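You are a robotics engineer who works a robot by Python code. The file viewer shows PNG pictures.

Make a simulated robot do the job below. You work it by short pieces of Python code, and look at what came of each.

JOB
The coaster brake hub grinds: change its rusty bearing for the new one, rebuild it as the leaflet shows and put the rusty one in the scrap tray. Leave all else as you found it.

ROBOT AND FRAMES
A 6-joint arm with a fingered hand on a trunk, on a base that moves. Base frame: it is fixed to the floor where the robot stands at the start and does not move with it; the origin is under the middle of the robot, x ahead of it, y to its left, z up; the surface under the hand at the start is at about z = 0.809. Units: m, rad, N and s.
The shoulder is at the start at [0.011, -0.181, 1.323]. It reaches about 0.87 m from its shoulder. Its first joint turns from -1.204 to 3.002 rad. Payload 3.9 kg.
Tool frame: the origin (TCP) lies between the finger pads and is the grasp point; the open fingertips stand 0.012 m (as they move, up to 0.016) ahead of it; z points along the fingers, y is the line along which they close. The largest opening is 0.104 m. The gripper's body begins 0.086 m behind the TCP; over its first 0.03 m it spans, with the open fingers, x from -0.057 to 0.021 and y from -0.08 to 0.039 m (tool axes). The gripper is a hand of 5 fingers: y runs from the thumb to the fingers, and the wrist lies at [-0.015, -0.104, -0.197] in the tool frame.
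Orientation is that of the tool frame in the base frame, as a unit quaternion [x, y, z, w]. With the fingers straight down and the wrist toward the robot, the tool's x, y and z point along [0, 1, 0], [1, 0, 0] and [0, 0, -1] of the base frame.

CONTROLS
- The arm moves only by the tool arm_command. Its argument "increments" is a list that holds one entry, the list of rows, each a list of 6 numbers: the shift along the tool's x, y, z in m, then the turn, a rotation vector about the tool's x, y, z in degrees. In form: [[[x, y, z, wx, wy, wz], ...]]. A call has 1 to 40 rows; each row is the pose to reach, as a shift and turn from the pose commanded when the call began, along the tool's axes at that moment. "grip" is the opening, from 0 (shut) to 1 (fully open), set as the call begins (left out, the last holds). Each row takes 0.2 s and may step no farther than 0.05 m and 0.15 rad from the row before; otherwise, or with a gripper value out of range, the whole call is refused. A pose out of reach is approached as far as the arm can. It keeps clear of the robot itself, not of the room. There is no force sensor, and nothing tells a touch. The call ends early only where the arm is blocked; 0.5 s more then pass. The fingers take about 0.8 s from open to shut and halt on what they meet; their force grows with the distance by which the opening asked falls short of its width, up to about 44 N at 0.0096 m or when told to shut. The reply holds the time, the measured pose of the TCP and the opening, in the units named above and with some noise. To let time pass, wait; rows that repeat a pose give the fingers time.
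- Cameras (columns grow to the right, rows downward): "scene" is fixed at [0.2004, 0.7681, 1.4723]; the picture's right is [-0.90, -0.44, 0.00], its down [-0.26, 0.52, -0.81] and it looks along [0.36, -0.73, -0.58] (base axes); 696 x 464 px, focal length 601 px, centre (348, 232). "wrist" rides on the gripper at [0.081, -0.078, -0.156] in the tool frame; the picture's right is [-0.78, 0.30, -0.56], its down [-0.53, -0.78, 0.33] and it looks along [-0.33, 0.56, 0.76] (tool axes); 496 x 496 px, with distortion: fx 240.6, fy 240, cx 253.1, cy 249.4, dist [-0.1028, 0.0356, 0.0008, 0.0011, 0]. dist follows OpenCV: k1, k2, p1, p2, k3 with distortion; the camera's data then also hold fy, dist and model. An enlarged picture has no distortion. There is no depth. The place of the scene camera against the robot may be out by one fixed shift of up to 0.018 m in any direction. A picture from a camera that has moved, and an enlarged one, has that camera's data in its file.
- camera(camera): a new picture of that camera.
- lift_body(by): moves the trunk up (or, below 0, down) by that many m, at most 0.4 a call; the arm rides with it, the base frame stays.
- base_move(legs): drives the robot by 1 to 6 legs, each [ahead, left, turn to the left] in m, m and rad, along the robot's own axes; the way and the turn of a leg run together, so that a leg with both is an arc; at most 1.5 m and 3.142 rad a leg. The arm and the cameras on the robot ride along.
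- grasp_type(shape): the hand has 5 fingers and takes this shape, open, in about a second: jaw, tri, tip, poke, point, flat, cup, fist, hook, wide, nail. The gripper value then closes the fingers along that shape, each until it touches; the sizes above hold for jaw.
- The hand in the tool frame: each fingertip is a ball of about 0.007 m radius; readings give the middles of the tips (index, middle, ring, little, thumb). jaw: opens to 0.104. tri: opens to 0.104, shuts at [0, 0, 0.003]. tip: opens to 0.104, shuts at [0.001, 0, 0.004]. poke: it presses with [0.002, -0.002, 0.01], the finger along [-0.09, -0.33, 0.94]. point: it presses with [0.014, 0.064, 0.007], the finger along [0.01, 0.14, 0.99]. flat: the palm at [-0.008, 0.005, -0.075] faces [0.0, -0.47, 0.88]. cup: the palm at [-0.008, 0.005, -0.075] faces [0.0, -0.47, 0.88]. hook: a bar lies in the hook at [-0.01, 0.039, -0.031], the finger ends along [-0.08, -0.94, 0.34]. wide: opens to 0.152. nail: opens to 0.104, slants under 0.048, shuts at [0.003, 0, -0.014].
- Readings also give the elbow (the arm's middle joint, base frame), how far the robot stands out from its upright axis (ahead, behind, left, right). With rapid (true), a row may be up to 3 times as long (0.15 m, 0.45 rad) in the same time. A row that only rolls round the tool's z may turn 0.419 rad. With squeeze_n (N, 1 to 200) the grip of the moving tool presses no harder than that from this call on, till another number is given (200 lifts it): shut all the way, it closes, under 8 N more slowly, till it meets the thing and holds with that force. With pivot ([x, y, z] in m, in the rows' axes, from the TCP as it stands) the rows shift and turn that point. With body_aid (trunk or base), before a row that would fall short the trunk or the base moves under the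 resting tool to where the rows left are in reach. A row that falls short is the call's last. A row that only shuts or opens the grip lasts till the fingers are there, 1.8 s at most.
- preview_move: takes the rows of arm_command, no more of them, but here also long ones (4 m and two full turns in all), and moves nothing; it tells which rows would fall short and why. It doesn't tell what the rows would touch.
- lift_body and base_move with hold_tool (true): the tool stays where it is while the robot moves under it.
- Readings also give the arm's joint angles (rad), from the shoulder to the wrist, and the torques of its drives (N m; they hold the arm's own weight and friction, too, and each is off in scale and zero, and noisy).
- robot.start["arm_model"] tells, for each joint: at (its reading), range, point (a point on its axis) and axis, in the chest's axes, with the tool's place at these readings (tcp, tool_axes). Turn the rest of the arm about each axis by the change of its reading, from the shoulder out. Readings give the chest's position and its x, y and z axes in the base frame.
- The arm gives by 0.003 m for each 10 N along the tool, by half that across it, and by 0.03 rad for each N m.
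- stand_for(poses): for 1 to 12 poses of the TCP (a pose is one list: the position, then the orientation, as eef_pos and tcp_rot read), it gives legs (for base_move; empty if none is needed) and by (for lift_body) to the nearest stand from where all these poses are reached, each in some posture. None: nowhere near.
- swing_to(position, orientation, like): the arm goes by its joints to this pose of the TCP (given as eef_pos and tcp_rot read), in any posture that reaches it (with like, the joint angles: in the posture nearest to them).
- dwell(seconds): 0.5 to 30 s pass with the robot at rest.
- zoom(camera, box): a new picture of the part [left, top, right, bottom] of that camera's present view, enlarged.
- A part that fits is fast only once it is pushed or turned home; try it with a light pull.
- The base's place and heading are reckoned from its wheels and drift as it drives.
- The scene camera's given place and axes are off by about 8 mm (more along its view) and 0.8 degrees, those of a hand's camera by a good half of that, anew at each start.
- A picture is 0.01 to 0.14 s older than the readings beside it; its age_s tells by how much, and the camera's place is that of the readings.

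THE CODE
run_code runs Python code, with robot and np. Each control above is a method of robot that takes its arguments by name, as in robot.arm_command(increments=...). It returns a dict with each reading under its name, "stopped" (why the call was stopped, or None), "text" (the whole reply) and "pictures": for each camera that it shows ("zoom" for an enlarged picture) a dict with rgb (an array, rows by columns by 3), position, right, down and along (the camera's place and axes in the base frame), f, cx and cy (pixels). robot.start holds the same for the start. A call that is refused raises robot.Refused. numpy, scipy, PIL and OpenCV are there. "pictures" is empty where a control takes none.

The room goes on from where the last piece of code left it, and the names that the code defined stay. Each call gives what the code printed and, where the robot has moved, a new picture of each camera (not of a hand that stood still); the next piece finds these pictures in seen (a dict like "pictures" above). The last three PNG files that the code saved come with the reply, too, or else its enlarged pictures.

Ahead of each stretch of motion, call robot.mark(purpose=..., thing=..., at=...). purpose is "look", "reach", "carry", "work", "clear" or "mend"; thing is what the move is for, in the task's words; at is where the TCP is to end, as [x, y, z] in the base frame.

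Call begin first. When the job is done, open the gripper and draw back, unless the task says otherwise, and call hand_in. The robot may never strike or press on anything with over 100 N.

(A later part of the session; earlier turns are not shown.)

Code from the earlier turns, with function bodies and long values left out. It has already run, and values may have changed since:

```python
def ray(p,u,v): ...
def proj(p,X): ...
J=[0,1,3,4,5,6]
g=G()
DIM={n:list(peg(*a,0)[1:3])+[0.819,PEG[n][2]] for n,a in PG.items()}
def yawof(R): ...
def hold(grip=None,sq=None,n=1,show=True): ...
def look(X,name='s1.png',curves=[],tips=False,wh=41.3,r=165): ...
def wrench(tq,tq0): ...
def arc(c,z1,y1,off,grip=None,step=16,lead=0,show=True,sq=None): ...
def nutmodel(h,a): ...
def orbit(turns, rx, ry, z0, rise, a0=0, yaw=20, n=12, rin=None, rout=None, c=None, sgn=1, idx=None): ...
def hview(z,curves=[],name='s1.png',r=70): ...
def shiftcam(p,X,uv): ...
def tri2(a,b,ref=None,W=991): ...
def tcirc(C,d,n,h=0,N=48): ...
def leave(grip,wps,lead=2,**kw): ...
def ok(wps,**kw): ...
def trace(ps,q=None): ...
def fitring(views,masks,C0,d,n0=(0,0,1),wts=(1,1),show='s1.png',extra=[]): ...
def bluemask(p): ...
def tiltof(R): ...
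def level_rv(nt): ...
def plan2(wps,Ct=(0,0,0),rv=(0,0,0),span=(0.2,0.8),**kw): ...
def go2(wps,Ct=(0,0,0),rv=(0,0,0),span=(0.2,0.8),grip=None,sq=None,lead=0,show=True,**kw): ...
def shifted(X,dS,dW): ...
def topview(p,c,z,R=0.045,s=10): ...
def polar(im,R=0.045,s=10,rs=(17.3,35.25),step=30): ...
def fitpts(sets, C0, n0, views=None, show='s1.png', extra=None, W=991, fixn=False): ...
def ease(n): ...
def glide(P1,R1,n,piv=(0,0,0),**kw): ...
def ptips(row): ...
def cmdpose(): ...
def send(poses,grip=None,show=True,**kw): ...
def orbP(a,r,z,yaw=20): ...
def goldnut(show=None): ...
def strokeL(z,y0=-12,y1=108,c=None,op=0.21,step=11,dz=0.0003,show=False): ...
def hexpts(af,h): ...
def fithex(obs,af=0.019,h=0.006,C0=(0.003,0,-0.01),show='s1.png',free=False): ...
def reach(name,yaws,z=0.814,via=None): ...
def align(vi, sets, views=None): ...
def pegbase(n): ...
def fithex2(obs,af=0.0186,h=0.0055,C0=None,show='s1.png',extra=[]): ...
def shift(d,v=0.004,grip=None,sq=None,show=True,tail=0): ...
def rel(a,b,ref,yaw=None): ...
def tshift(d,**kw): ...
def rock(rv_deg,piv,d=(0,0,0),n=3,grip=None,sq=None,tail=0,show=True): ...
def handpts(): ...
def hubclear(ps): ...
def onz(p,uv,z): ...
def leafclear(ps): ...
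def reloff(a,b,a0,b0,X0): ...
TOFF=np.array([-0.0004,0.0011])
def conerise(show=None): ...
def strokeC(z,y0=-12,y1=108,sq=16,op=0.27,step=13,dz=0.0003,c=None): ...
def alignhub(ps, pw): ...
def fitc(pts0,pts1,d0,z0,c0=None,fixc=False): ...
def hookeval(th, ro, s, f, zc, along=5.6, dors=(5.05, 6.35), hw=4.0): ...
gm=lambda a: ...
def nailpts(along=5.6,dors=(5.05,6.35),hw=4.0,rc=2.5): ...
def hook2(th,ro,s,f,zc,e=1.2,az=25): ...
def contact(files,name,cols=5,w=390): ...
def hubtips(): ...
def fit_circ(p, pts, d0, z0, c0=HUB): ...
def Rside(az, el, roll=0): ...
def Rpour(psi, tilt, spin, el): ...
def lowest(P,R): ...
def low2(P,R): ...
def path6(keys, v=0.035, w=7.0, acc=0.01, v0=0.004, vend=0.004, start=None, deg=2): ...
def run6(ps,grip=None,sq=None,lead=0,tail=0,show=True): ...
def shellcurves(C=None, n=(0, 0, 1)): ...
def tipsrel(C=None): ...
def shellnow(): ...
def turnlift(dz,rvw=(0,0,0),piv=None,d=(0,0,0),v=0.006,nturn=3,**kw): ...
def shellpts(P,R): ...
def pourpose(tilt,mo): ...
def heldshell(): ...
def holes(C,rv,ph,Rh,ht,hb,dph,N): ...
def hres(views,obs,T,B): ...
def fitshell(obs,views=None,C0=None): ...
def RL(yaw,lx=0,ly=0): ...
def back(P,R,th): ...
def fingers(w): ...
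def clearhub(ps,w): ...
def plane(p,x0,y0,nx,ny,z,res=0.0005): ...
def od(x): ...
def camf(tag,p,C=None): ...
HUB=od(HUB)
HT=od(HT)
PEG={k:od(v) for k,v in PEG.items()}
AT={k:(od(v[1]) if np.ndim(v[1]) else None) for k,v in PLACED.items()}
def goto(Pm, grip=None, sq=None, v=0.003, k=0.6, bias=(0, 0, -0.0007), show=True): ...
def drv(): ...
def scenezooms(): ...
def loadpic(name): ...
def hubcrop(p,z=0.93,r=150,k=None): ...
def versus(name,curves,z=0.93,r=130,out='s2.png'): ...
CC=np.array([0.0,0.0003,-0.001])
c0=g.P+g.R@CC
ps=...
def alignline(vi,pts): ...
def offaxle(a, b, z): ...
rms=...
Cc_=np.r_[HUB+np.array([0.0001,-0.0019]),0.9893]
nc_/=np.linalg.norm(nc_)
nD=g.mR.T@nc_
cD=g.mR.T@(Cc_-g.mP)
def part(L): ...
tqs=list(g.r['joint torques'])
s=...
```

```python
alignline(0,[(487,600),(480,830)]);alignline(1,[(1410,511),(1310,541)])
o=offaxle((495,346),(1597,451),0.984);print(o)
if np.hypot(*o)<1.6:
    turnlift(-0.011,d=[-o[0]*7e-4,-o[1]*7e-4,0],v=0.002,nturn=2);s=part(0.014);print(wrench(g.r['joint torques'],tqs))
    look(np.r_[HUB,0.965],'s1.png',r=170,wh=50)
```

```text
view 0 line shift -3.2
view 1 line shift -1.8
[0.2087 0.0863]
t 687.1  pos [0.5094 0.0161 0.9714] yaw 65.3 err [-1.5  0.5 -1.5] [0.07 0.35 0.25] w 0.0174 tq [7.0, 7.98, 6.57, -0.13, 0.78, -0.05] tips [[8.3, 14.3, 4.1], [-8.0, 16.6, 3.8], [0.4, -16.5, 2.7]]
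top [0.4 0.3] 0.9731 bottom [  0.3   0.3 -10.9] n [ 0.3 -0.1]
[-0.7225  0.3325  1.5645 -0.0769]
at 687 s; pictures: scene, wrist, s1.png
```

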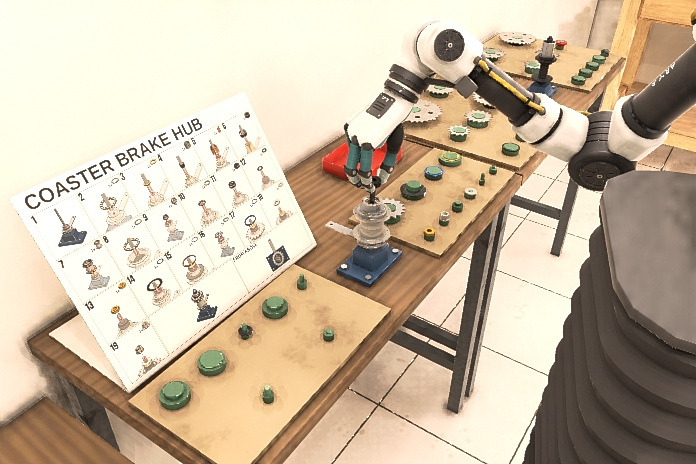

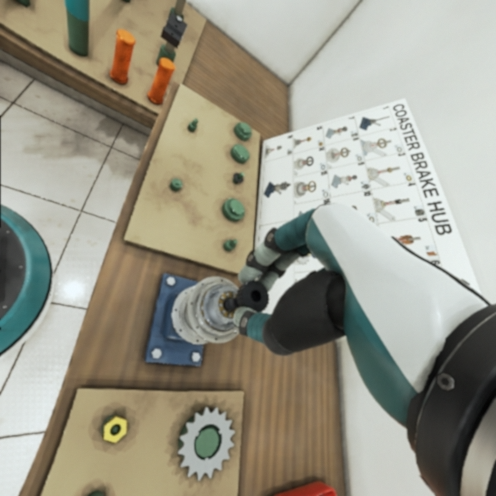

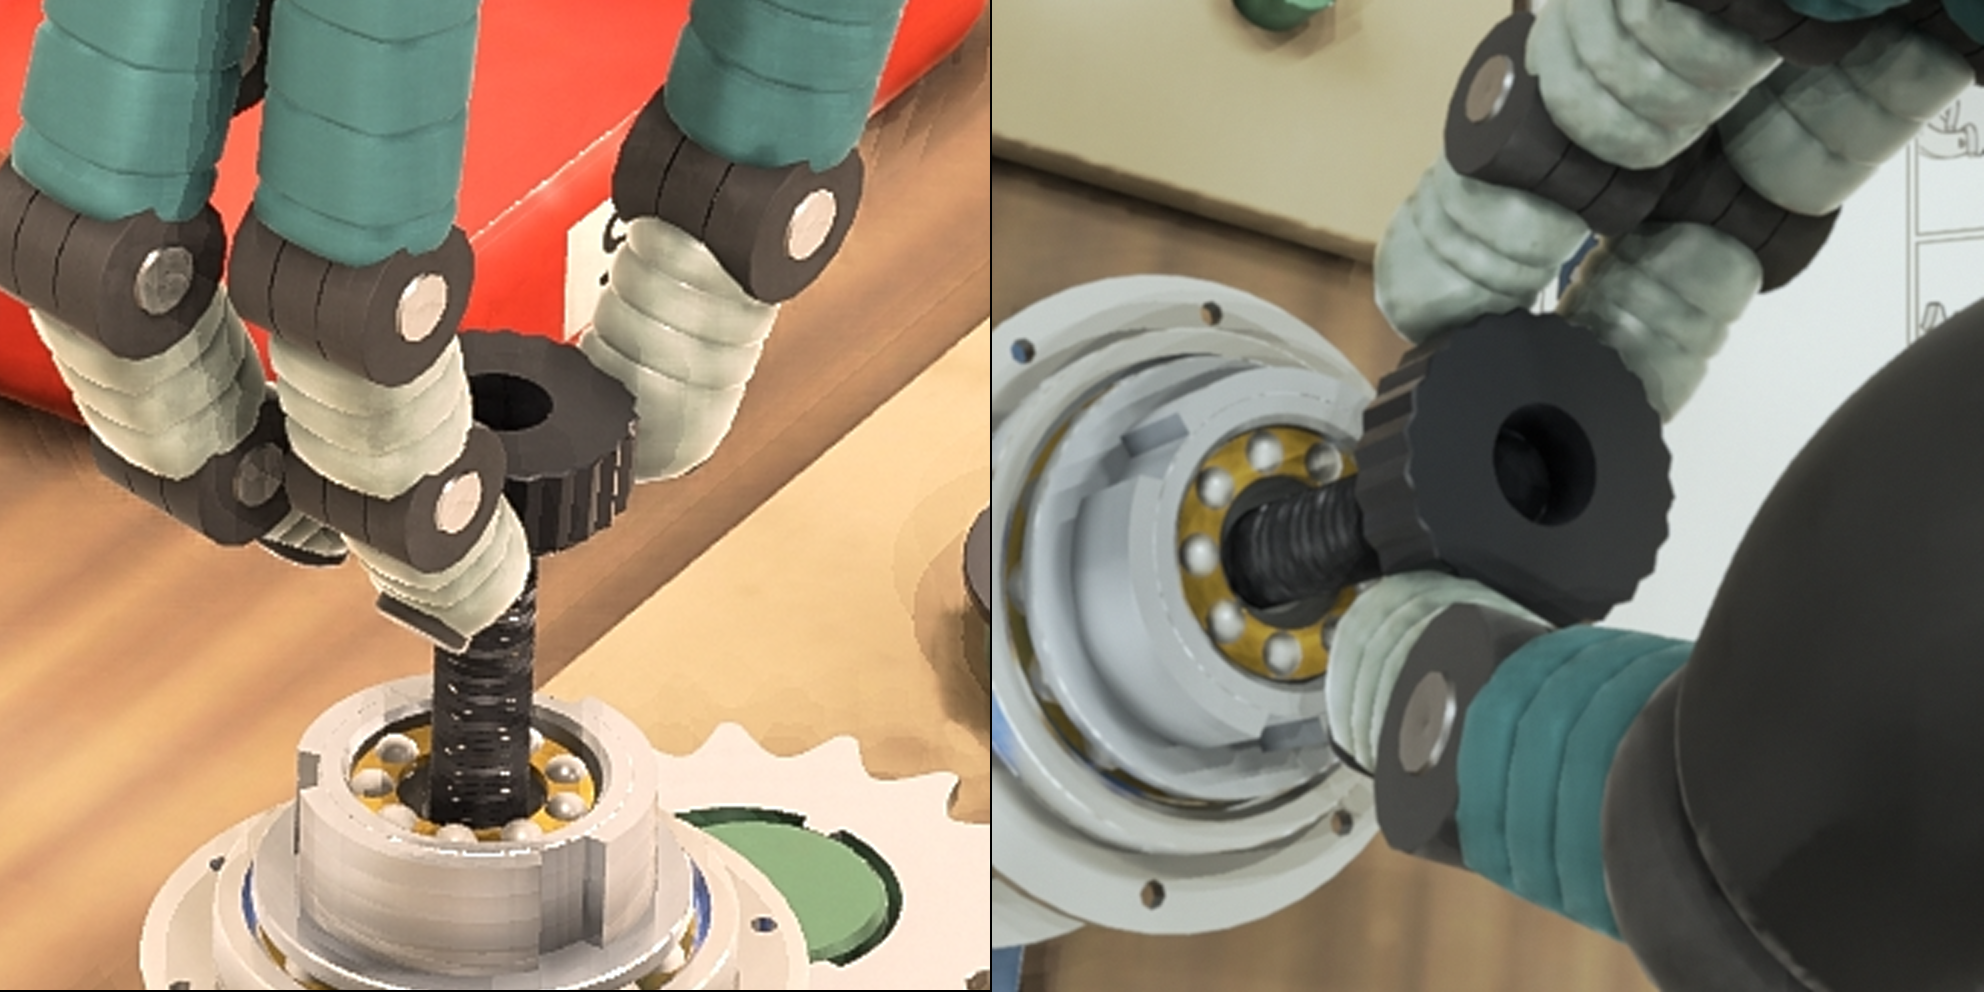

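```python
print((g.P+g.R@np.r_[TOFF,0])[:2],HT)
CTO=np.r_[TOFF,0]
ps=plan2([(*HT,0.9462,108,0.004)],CTO,(0,0,0),span=(0.1,0.9),w=7.5,vend=0.002);print(len(ps),trace(ps)[:3])
robot.mark(purpose='work',thing='cone (screw it on)',at=ps[-1][0].round(4).tolist())
run6(ps)
arc(HT,0.9456,-12,TOFF,step=12,sq=12)
print(conerise())
look(np.r_[HUB,0.945],'s1.png',r=150,wh=50)
```

```text
[0.5117 0.0165] [0.512  0.0143]
58 (np.float64(0.002675831840677011), np.float64(0.016503464298667447), np.float64(1.6282592362104087))
t 695.4  pos [0.5085 0.0148 0.9551] yaw 94.5 err [-3.1  1.   0.7] [ 0.12  0.38 -0.13] w 0.0182 tq [9.16, 7.77, 6.16, 0.14, 0.37, -0.08] tips [[8.3, 14.3, 4.1], [-9.2, 17.3, 4.3], [-0.2, -17.8, 3.2]]
t 699.3  pos [0.5082 0.0147 0.9461] yaw 107.7 err [-3.8  1.6 -0.1] [ 0.45 -0.1  -0.26] w 0.0172 tq [9.38, 7.54, 5.69, -0.12, -0.17, -0.11] tips [[8.3, 14.3, 4.1], [-9.2, 17.3, 4.3], [-0.5, -16.2, 2.7]]
t 702.3  pos [0.5123 0.0166 0.9465] yaw -12.2 err [1.3 1.7 0.9] [ 0.14 -0.02 -0.23] w 0.0171 tq [6.1, 1.3, 5.98, -1.61, 0.11, -0.18] tips [[8.3, 14.3, 4.1], [-9.2, 17.3, 4.3], [1.1, -15.5, 3.6]]
3.41
at 702 s; pictures: scene, wrist, s1.png
```

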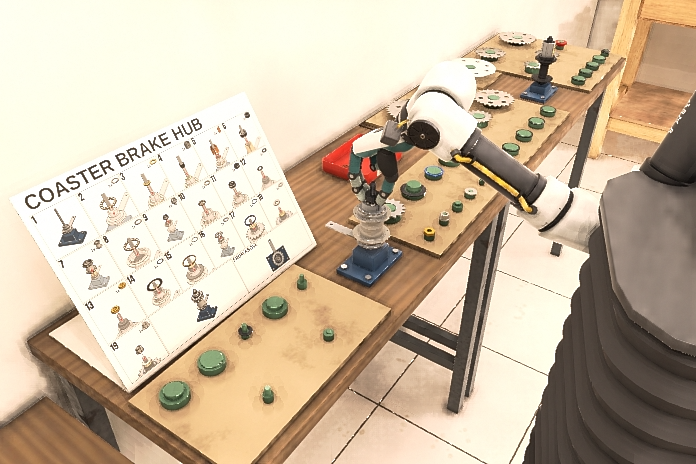

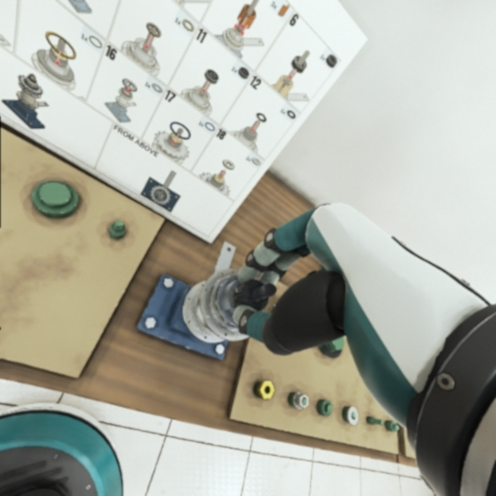

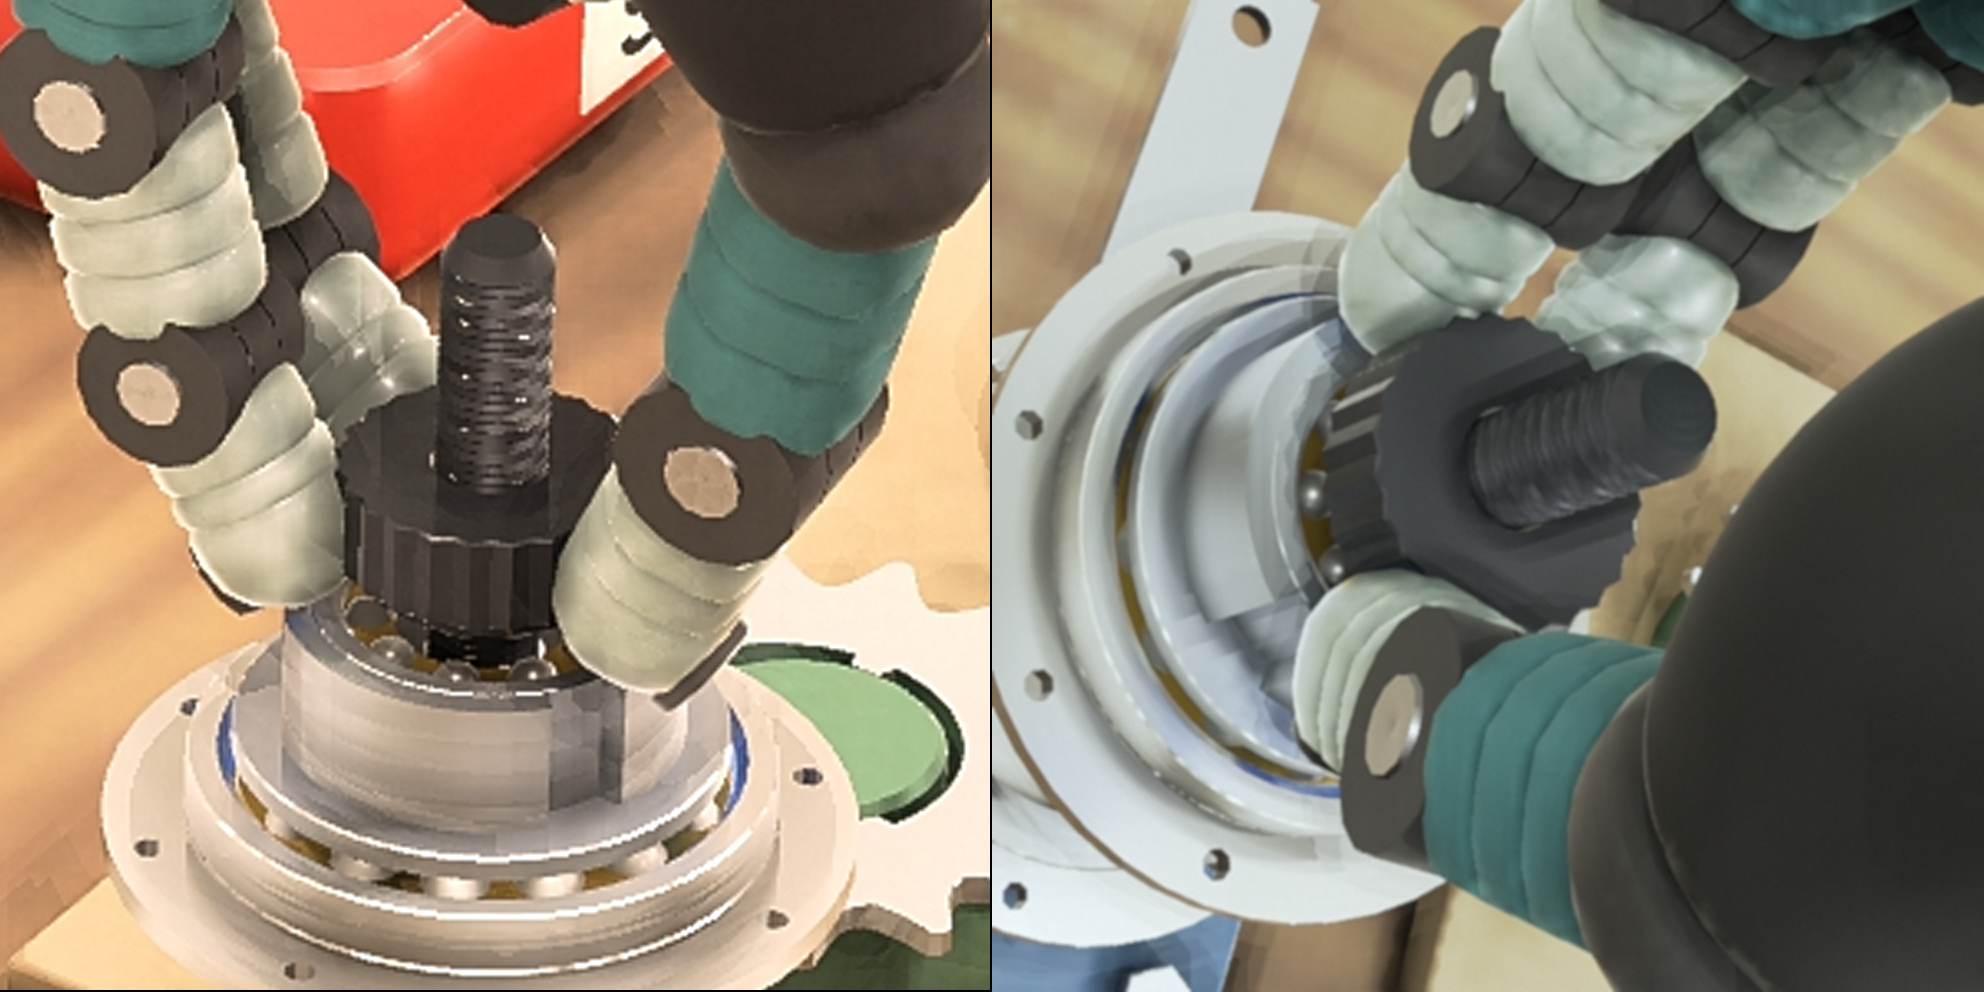

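```python
def cwC(z,sq=14,op=0.27,y0=108,y1=-12,step=13,c=None):
    c=HT if c is None else c
    arc(c,z+0.0006,y0,TOFF,grip=op,lead=2,step=20,show=False)
    hold(0,sq,show=False);w0=g.r['gripper_width']
    arc(c,z,y1,TOFF,step=step,show=False)
    print('t',g.r['time_s'],'w',w0,g.r['gripper_width'],'z %.4f'%g.mP[2],'yaw %.1f'%yawof(g.mR),'tq',[g.r['joint torques'][i] for i in J],'tips',(np.array(g.r['fingertips'])[[0,1,4],0]*1e3).round(1),'rise',conerise())
robot.mark(purpose='work',thing='cone (screw it on)',at=[*HT.round(4),0.946])
for z in (0.9470,0.9468,0.9466,0.9464):cwC(z)
look(np.r_[HUB,0.945],'s1.png',r=150,wh=50)
```

```text
t 710.3 w 0.02 0.0194 z 0.9476 yaw -12.1 tq [7.85, 2.77, 8.28, -2.53, 0.46, -0.25] tips [ 9.8 -9.1 -0.2] rise 3.07
t 717.6 w 0.0202 0.0194 z 0.9479 yaw -11.8 tq [6.42, 2.69, 6.99, -2.05, 0.33, -0.24] tips [10.1 -9.6  0.7] rise 2.78
t 725.2 w 0.0191 0.0199 z 0.9474 yaw -12.3 tq [6.57, 1.71, 7.42, -2.17, 0.02, -0.27] tips [ 9.1 -7.9 -0.9] rise 2.41
t 732.6 w 0.0208 0.0191 z 0.9463 yaw -11.9 tq [6.55, 3.27, 6.83, -2.33, 0.26, -0.22] tips [10.3 -8.8  0.1] rise 2.04
at 733 s; pictures: scene, wrist, s1.png
```

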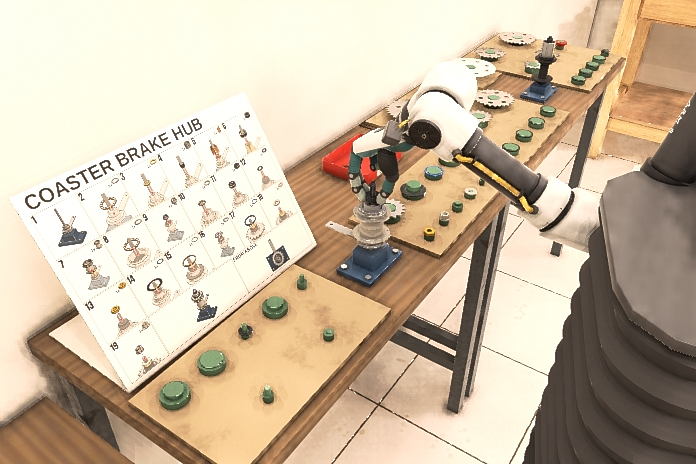

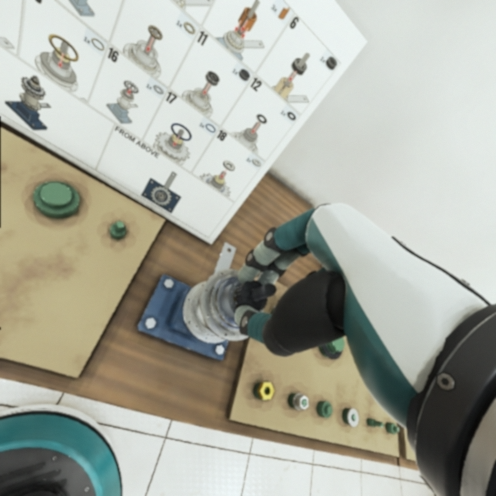

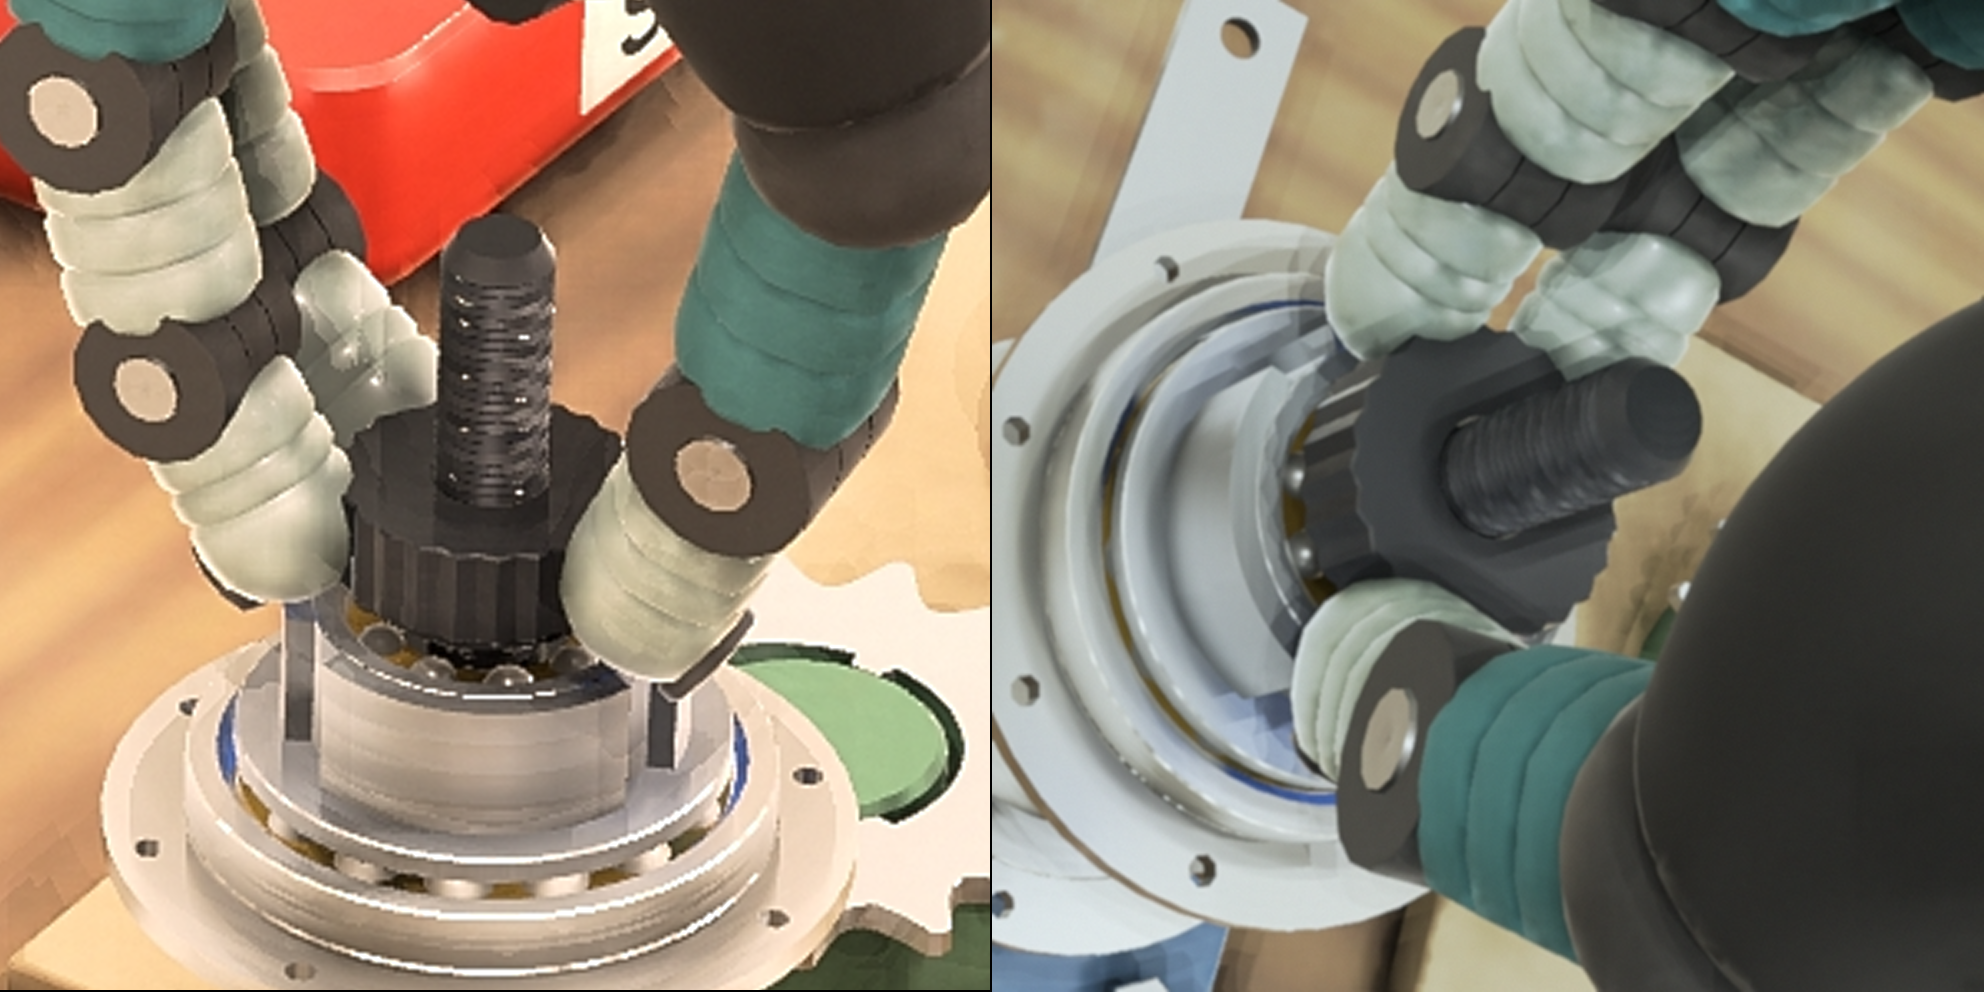

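```python
for z in (0.9464,0.9463,0.9462,0.9462,0.9461,0.9461):cwC(z)
look(np.r_[HUB,0.945],'s1.png',r=150,wh=50)
```

```text
t 740.1 w 0.0188 0.0175 z 0.9452 yaw -12.2 tq [6.34, 3.26, 7.2, -2.38, 0.34, -0.24] tips [10.6 -9.   1.5] rise 1.77
t 747.4 w 0.0207 0.0191 z 0.9464 yaw -12.1 tq [6.2, 4.0, 7.86, -3.03, 0.03, -0.37] tips [ 9.3 -8.2  1.4] rise 1.44
t 754.8 w 0.021 0.0184 z 0.9467 yaw -12.3 tq [6.56, 3.27, 7.38, -2.01, -0.09, -0.25] tips [ 8.4 -7.3  1.4] rise 1.03
t 762.4 w 0.0201 0.0188 z 0.9459 yaw -12.1 tq [7.05, 5.38, 7.5, -2.87, 0.69, -0.35] tips [ 8.8 -8.4  0.8] rise 0.77
t 769.8 w 0.0189 0.0187 z 0.9454 yaw -11.6 tq [6.0, 5.07, 8.78, -3.13, 0.29, -0.41] tips [ 8.1 -9.5  1. ] rise 0.46
t 778.1 w 0.0184 0.017 z 0.9473 yaw -11.9 tq [6.04, 4.54, 7.55, -2.94, 0.07, -0.39] tips [10.  -8.3  2. ] rise 0.27
at 778 s; pictures: scene, wrist, s1.png
```

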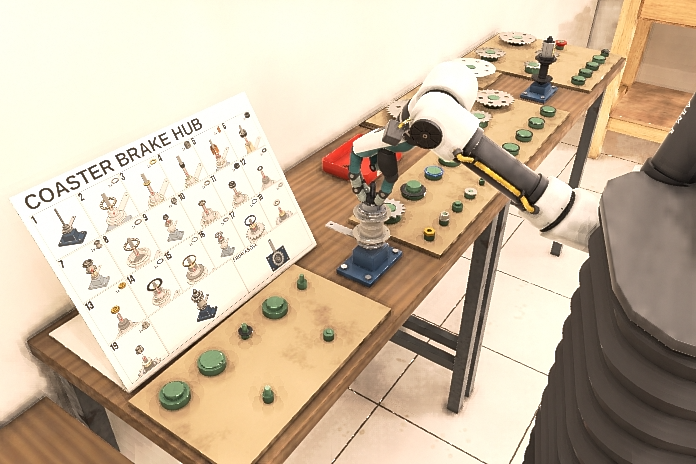

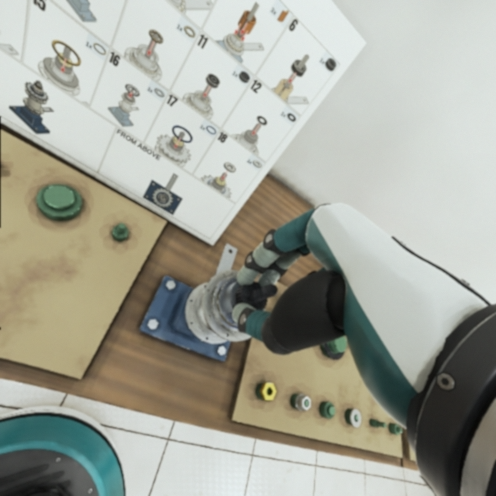

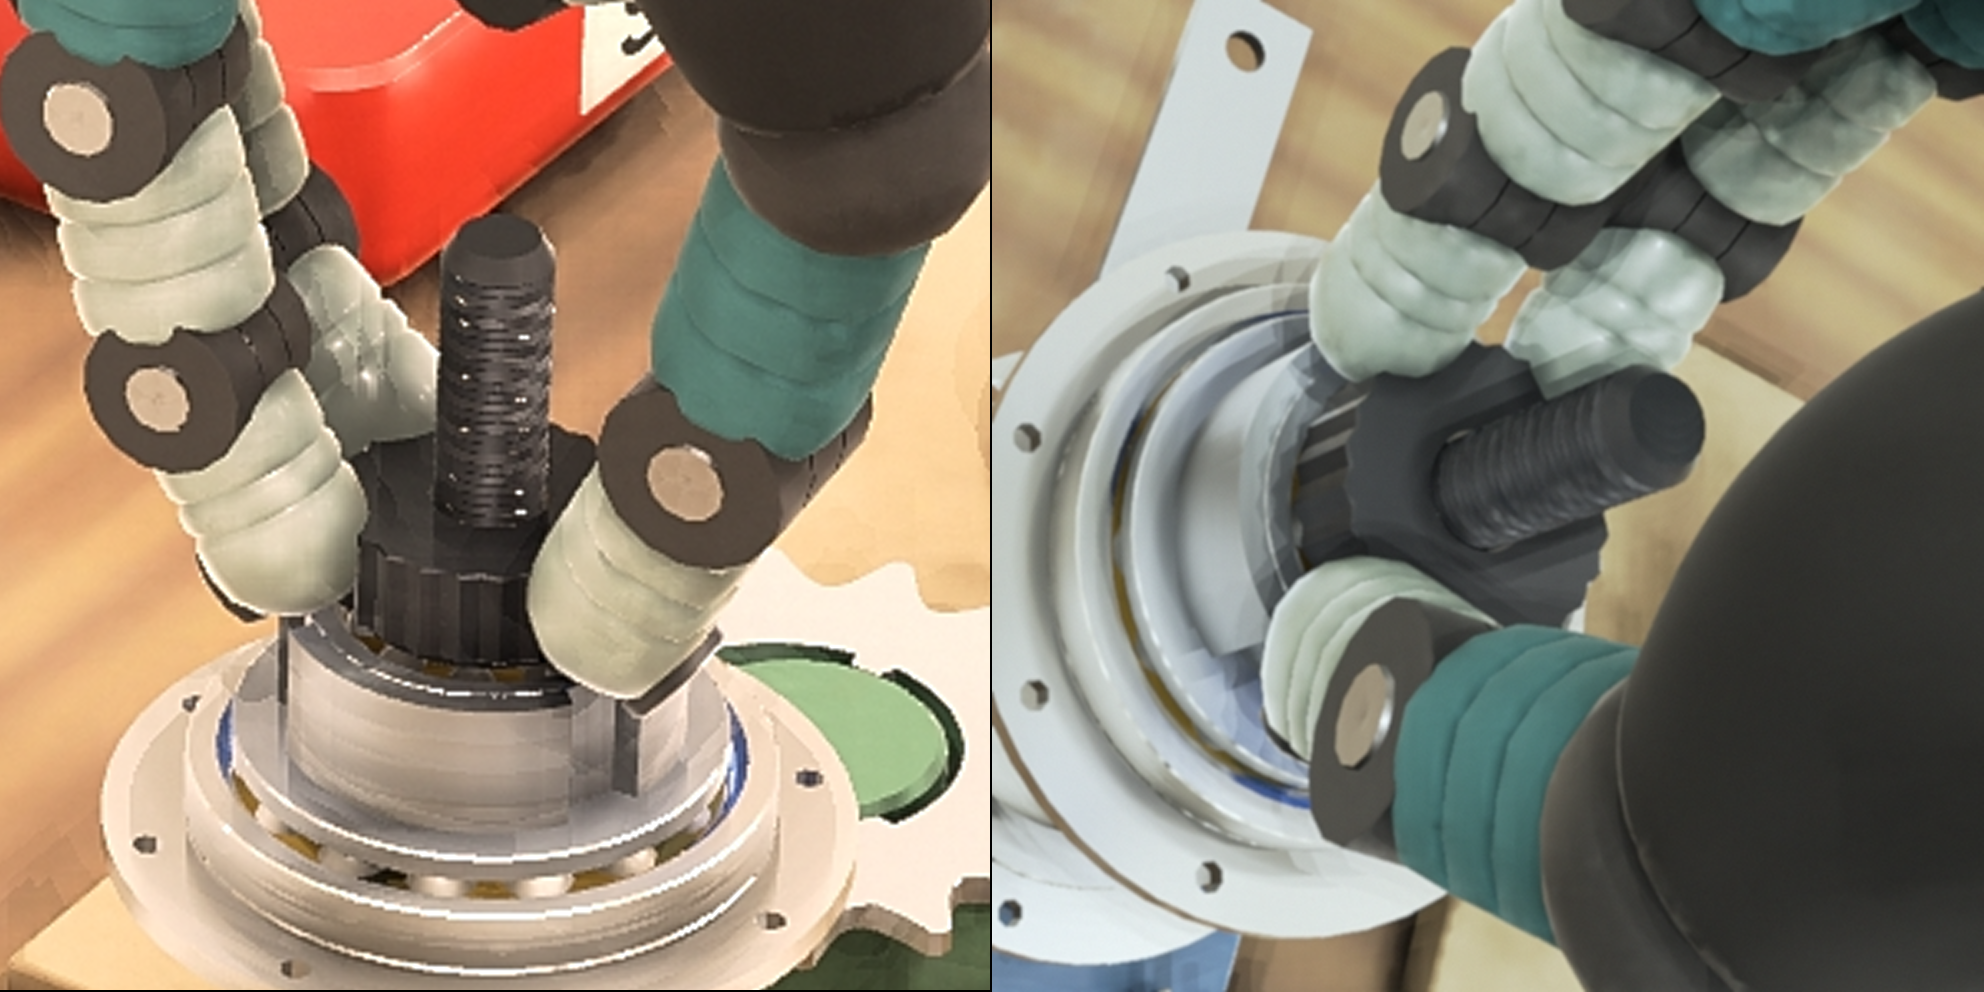

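```python
cwC(0.9447,sq=16)
look(np.r_[HUB,0.945],'s1.png',r=150,wh=50)
```

```text
t 785.2 w 0.02 0.0186 z 0.9463 yaw -11.7 tq [5.99, 2.74, 6.8, -2.3, -0.18, -0.2] tips [ 9.5 -8.5 -0.4] rise -0.19
at 785 s; pictures: scene, wrist, s1.png
```

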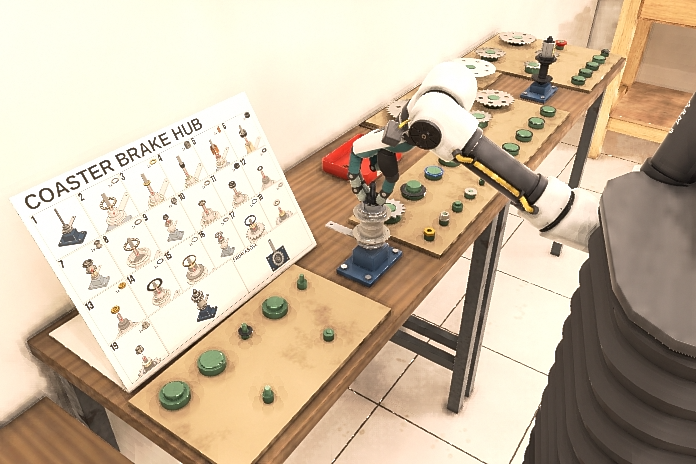

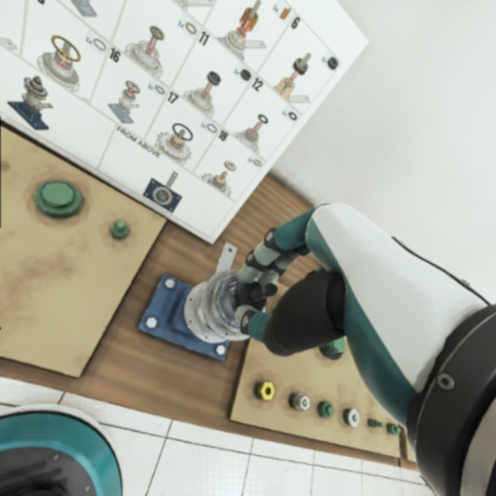

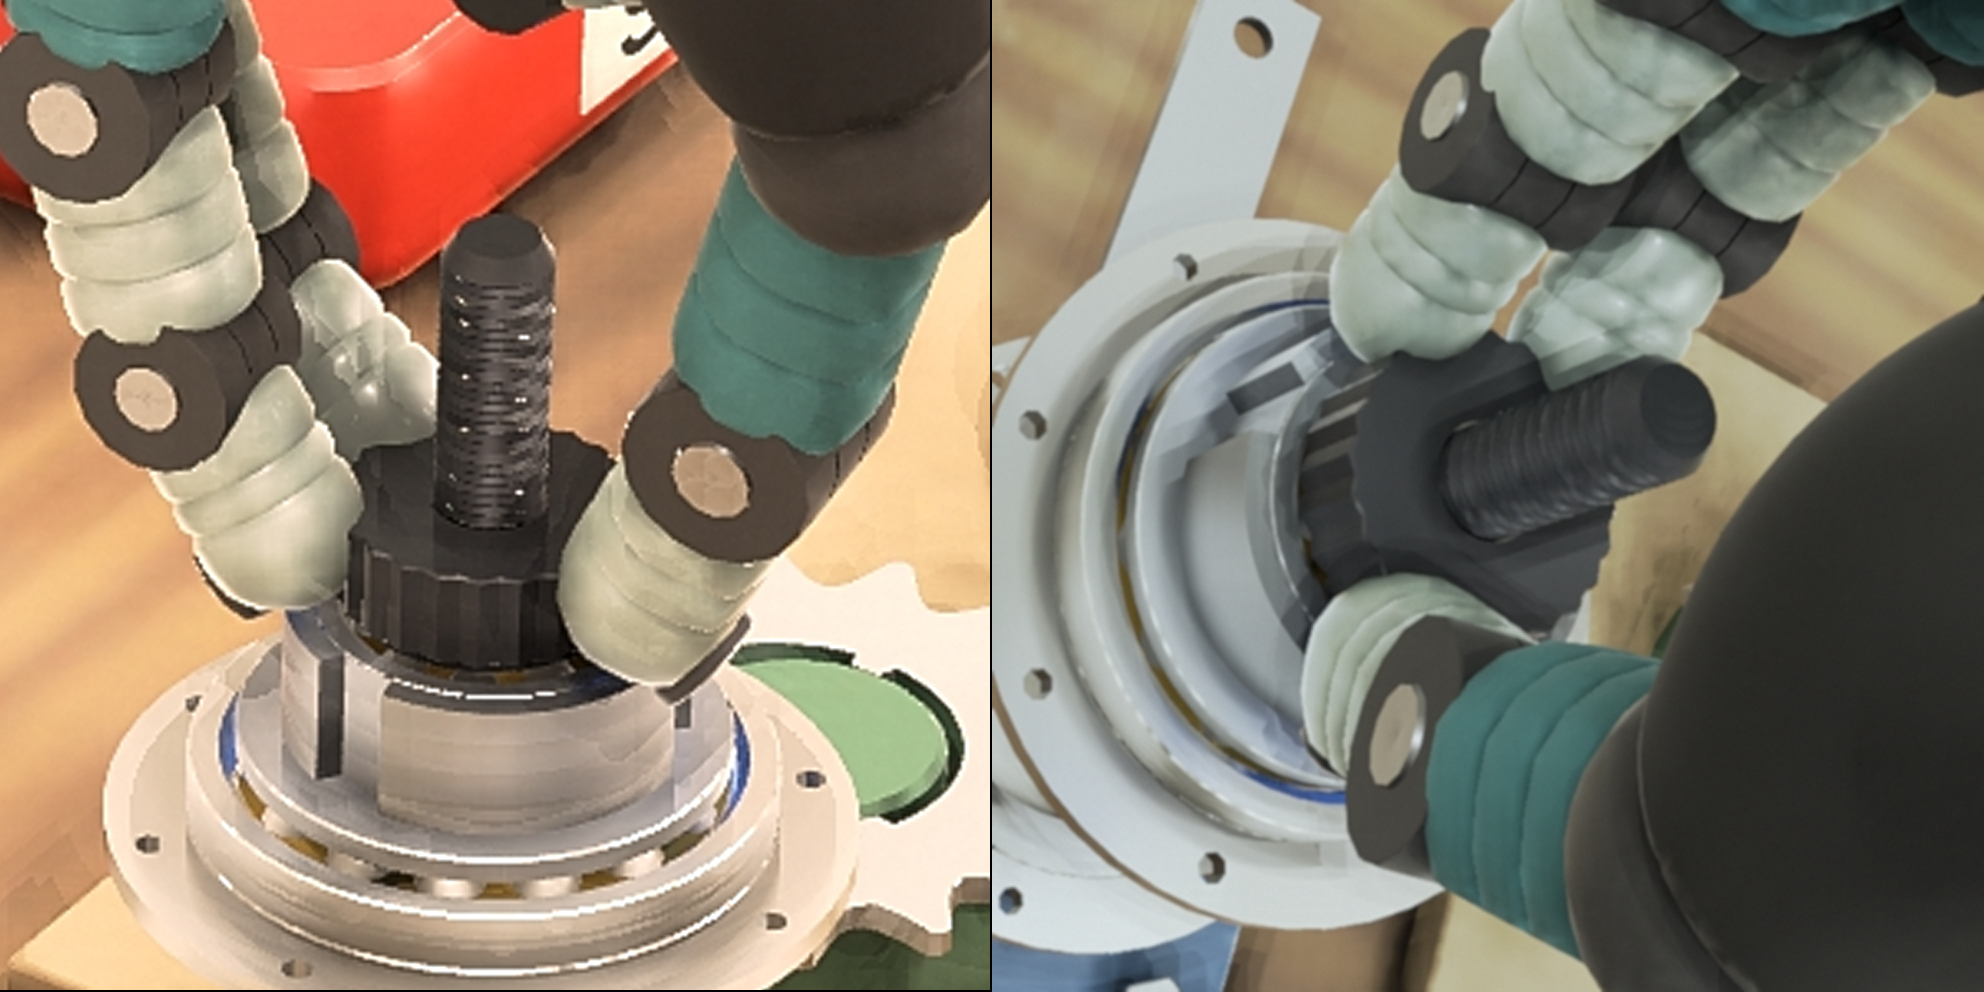

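```python
import inspect
names=['send','go','plan2','go2','path6','run6','hold','shift','tshift','goto','turnlift','arc','cwC','strokeC','strokeL','goldnut','conerise','look','RL','tcp_for','upd','wrench','tipsrel','alignhub','offaxle','versus','topview','polar','check','trace','level_rv','clearhub','hubclear']
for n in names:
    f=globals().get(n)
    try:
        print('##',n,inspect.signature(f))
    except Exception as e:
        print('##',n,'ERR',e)
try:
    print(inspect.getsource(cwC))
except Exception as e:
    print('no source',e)
print(g.P,yawof(g.R),g.mP)
print({k:(np.round(v,4) if v is not None else None) for k,v in AT.items()})
print({k:np.round(v,4) for k,v in PEG.items()})
print(DIM)
```

```text
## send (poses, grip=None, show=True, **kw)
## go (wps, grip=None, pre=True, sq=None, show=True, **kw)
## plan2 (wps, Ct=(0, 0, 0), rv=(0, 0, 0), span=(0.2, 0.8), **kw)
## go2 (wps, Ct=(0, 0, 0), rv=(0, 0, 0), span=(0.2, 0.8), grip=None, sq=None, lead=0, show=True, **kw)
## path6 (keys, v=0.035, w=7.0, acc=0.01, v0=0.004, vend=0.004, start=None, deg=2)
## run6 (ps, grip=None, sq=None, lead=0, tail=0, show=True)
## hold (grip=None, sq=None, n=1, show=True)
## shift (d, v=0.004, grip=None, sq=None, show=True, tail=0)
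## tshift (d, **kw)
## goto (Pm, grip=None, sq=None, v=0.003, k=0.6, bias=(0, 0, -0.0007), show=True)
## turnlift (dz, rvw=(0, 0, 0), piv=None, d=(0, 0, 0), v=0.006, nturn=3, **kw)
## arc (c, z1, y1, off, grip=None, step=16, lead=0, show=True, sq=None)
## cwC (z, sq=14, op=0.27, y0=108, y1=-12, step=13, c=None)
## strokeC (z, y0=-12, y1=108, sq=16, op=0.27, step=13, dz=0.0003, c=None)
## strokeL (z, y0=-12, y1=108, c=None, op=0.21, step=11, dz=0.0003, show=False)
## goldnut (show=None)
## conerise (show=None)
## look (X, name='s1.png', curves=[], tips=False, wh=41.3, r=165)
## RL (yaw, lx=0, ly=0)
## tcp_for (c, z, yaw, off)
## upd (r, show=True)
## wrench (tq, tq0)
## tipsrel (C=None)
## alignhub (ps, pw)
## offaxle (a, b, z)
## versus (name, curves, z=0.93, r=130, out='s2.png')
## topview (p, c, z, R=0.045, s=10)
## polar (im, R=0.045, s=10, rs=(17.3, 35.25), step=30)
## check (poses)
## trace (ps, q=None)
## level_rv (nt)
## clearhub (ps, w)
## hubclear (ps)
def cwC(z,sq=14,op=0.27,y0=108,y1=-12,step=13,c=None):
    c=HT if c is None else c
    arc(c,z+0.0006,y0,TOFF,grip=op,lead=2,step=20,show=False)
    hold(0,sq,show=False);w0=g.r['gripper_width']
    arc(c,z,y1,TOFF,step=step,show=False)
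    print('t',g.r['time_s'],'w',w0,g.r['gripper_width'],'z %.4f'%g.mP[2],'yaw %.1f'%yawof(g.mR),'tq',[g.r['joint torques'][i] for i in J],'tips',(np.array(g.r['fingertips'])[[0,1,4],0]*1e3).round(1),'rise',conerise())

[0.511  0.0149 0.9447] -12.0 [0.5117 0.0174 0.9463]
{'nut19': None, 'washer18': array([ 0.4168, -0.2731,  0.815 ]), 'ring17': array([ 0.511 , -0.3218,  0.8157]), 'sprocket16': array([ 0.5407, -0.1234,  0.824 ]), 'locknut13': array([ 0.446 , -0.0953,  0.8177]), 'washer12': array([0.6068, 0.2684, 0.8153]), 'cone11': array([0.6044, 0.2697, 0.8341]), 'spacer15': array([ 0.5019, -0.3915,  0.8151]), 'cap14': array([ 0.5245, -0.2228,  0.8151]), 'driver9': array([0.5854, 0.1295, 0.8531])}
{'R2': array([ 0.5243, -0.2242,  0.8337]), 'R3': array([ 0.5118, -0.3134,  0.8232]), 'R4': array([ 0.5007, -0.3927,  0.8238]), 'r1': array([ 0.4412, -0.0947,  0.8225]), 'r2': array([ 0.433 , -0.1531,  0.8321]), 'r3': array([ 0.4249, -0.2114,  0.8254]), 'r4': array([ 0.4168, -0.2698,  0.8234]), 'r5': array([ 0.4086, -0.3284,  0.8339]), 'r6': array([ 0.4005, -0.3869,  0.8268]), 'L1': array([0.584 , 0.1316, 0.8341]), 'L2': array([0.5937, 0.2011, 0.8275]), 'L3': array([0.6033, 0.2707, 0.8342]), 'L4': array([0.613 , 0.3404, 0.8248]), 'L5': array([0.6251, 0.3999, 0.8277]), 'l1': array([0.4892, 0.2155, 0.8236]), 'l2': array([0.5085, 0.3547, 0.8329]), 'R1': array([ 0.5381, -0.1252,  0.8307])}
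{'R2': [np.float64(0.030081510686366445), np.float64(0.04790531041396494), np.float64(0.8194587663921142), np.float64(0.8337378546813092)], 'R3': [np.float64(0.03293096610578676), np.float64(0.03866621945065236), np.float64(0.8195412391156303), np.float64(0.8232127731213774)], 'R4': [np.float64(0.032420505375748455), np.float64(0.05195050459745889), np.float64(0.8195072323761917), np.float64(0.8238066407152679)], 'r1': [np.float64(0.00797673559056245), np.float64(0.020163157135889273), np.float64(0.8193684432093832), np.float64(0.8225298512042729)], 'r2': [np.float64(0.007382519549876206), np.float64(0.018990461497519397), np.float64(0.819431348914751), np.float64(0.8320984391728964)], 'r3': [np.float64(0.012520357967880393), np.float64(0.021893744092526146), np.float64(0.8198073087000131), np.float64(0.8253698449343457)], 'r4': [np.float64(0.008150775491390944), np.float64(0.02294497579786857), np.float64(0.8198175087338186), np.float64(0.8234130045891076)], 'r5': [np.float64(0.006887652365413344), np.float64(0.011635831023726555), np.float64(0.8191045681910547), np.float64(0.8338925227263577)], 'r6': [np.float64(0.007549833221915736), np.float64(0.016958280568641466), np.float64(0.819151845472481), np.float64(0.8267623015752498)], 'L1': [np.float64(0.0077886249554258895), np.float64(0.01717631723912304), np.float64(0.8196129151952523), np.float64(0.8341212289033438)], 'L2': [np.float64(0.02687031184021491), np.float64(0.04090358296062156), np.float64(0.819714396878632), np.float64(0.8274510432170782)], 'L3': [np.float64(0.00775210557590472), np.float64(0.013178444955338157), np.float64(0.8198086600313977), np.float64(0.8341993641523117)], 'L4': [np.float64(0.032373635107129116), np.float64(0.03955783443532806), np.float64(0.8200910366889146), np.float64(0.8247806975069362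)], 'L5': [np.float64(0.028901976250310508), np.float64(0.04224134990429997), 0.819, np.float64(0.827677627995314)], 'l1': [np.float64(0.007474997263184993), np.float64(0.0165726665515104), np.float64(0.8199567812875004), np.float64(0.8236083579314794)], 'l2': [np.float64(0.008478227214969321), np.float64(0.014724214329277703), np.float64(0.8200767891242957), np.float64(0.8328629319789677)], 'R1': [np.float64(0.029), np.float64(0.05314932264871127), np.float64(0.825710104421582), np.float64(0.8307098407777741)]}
at 785 s; pictures: none, as the robot has not moved
```

```python
robot.mark(purpose='work',thing='cone 11 (tighten)',at=[0.511,0.0149,0.9447])
tq_before=list(g.r['joint torques'])
cwC(0.9447,sq=16)
print(wrench(g.r['joint torques'],tq_before))
look(np.r_[HUB,0.944],'s1.png',tips=False)
```

```text
t 792.5 w 0.0182 0.0168 z 0.9465 yaw -11.7 tq [5.98, -2.19, 5.94, -0.57, 0.07, -0.05] tips [ 8.4 -9.8 -0.9] rise -0.44
[ 0.7267  7.5018 -1.4303  0.1106]
at 793 s; pictures: scene, wrist, s1.png
```

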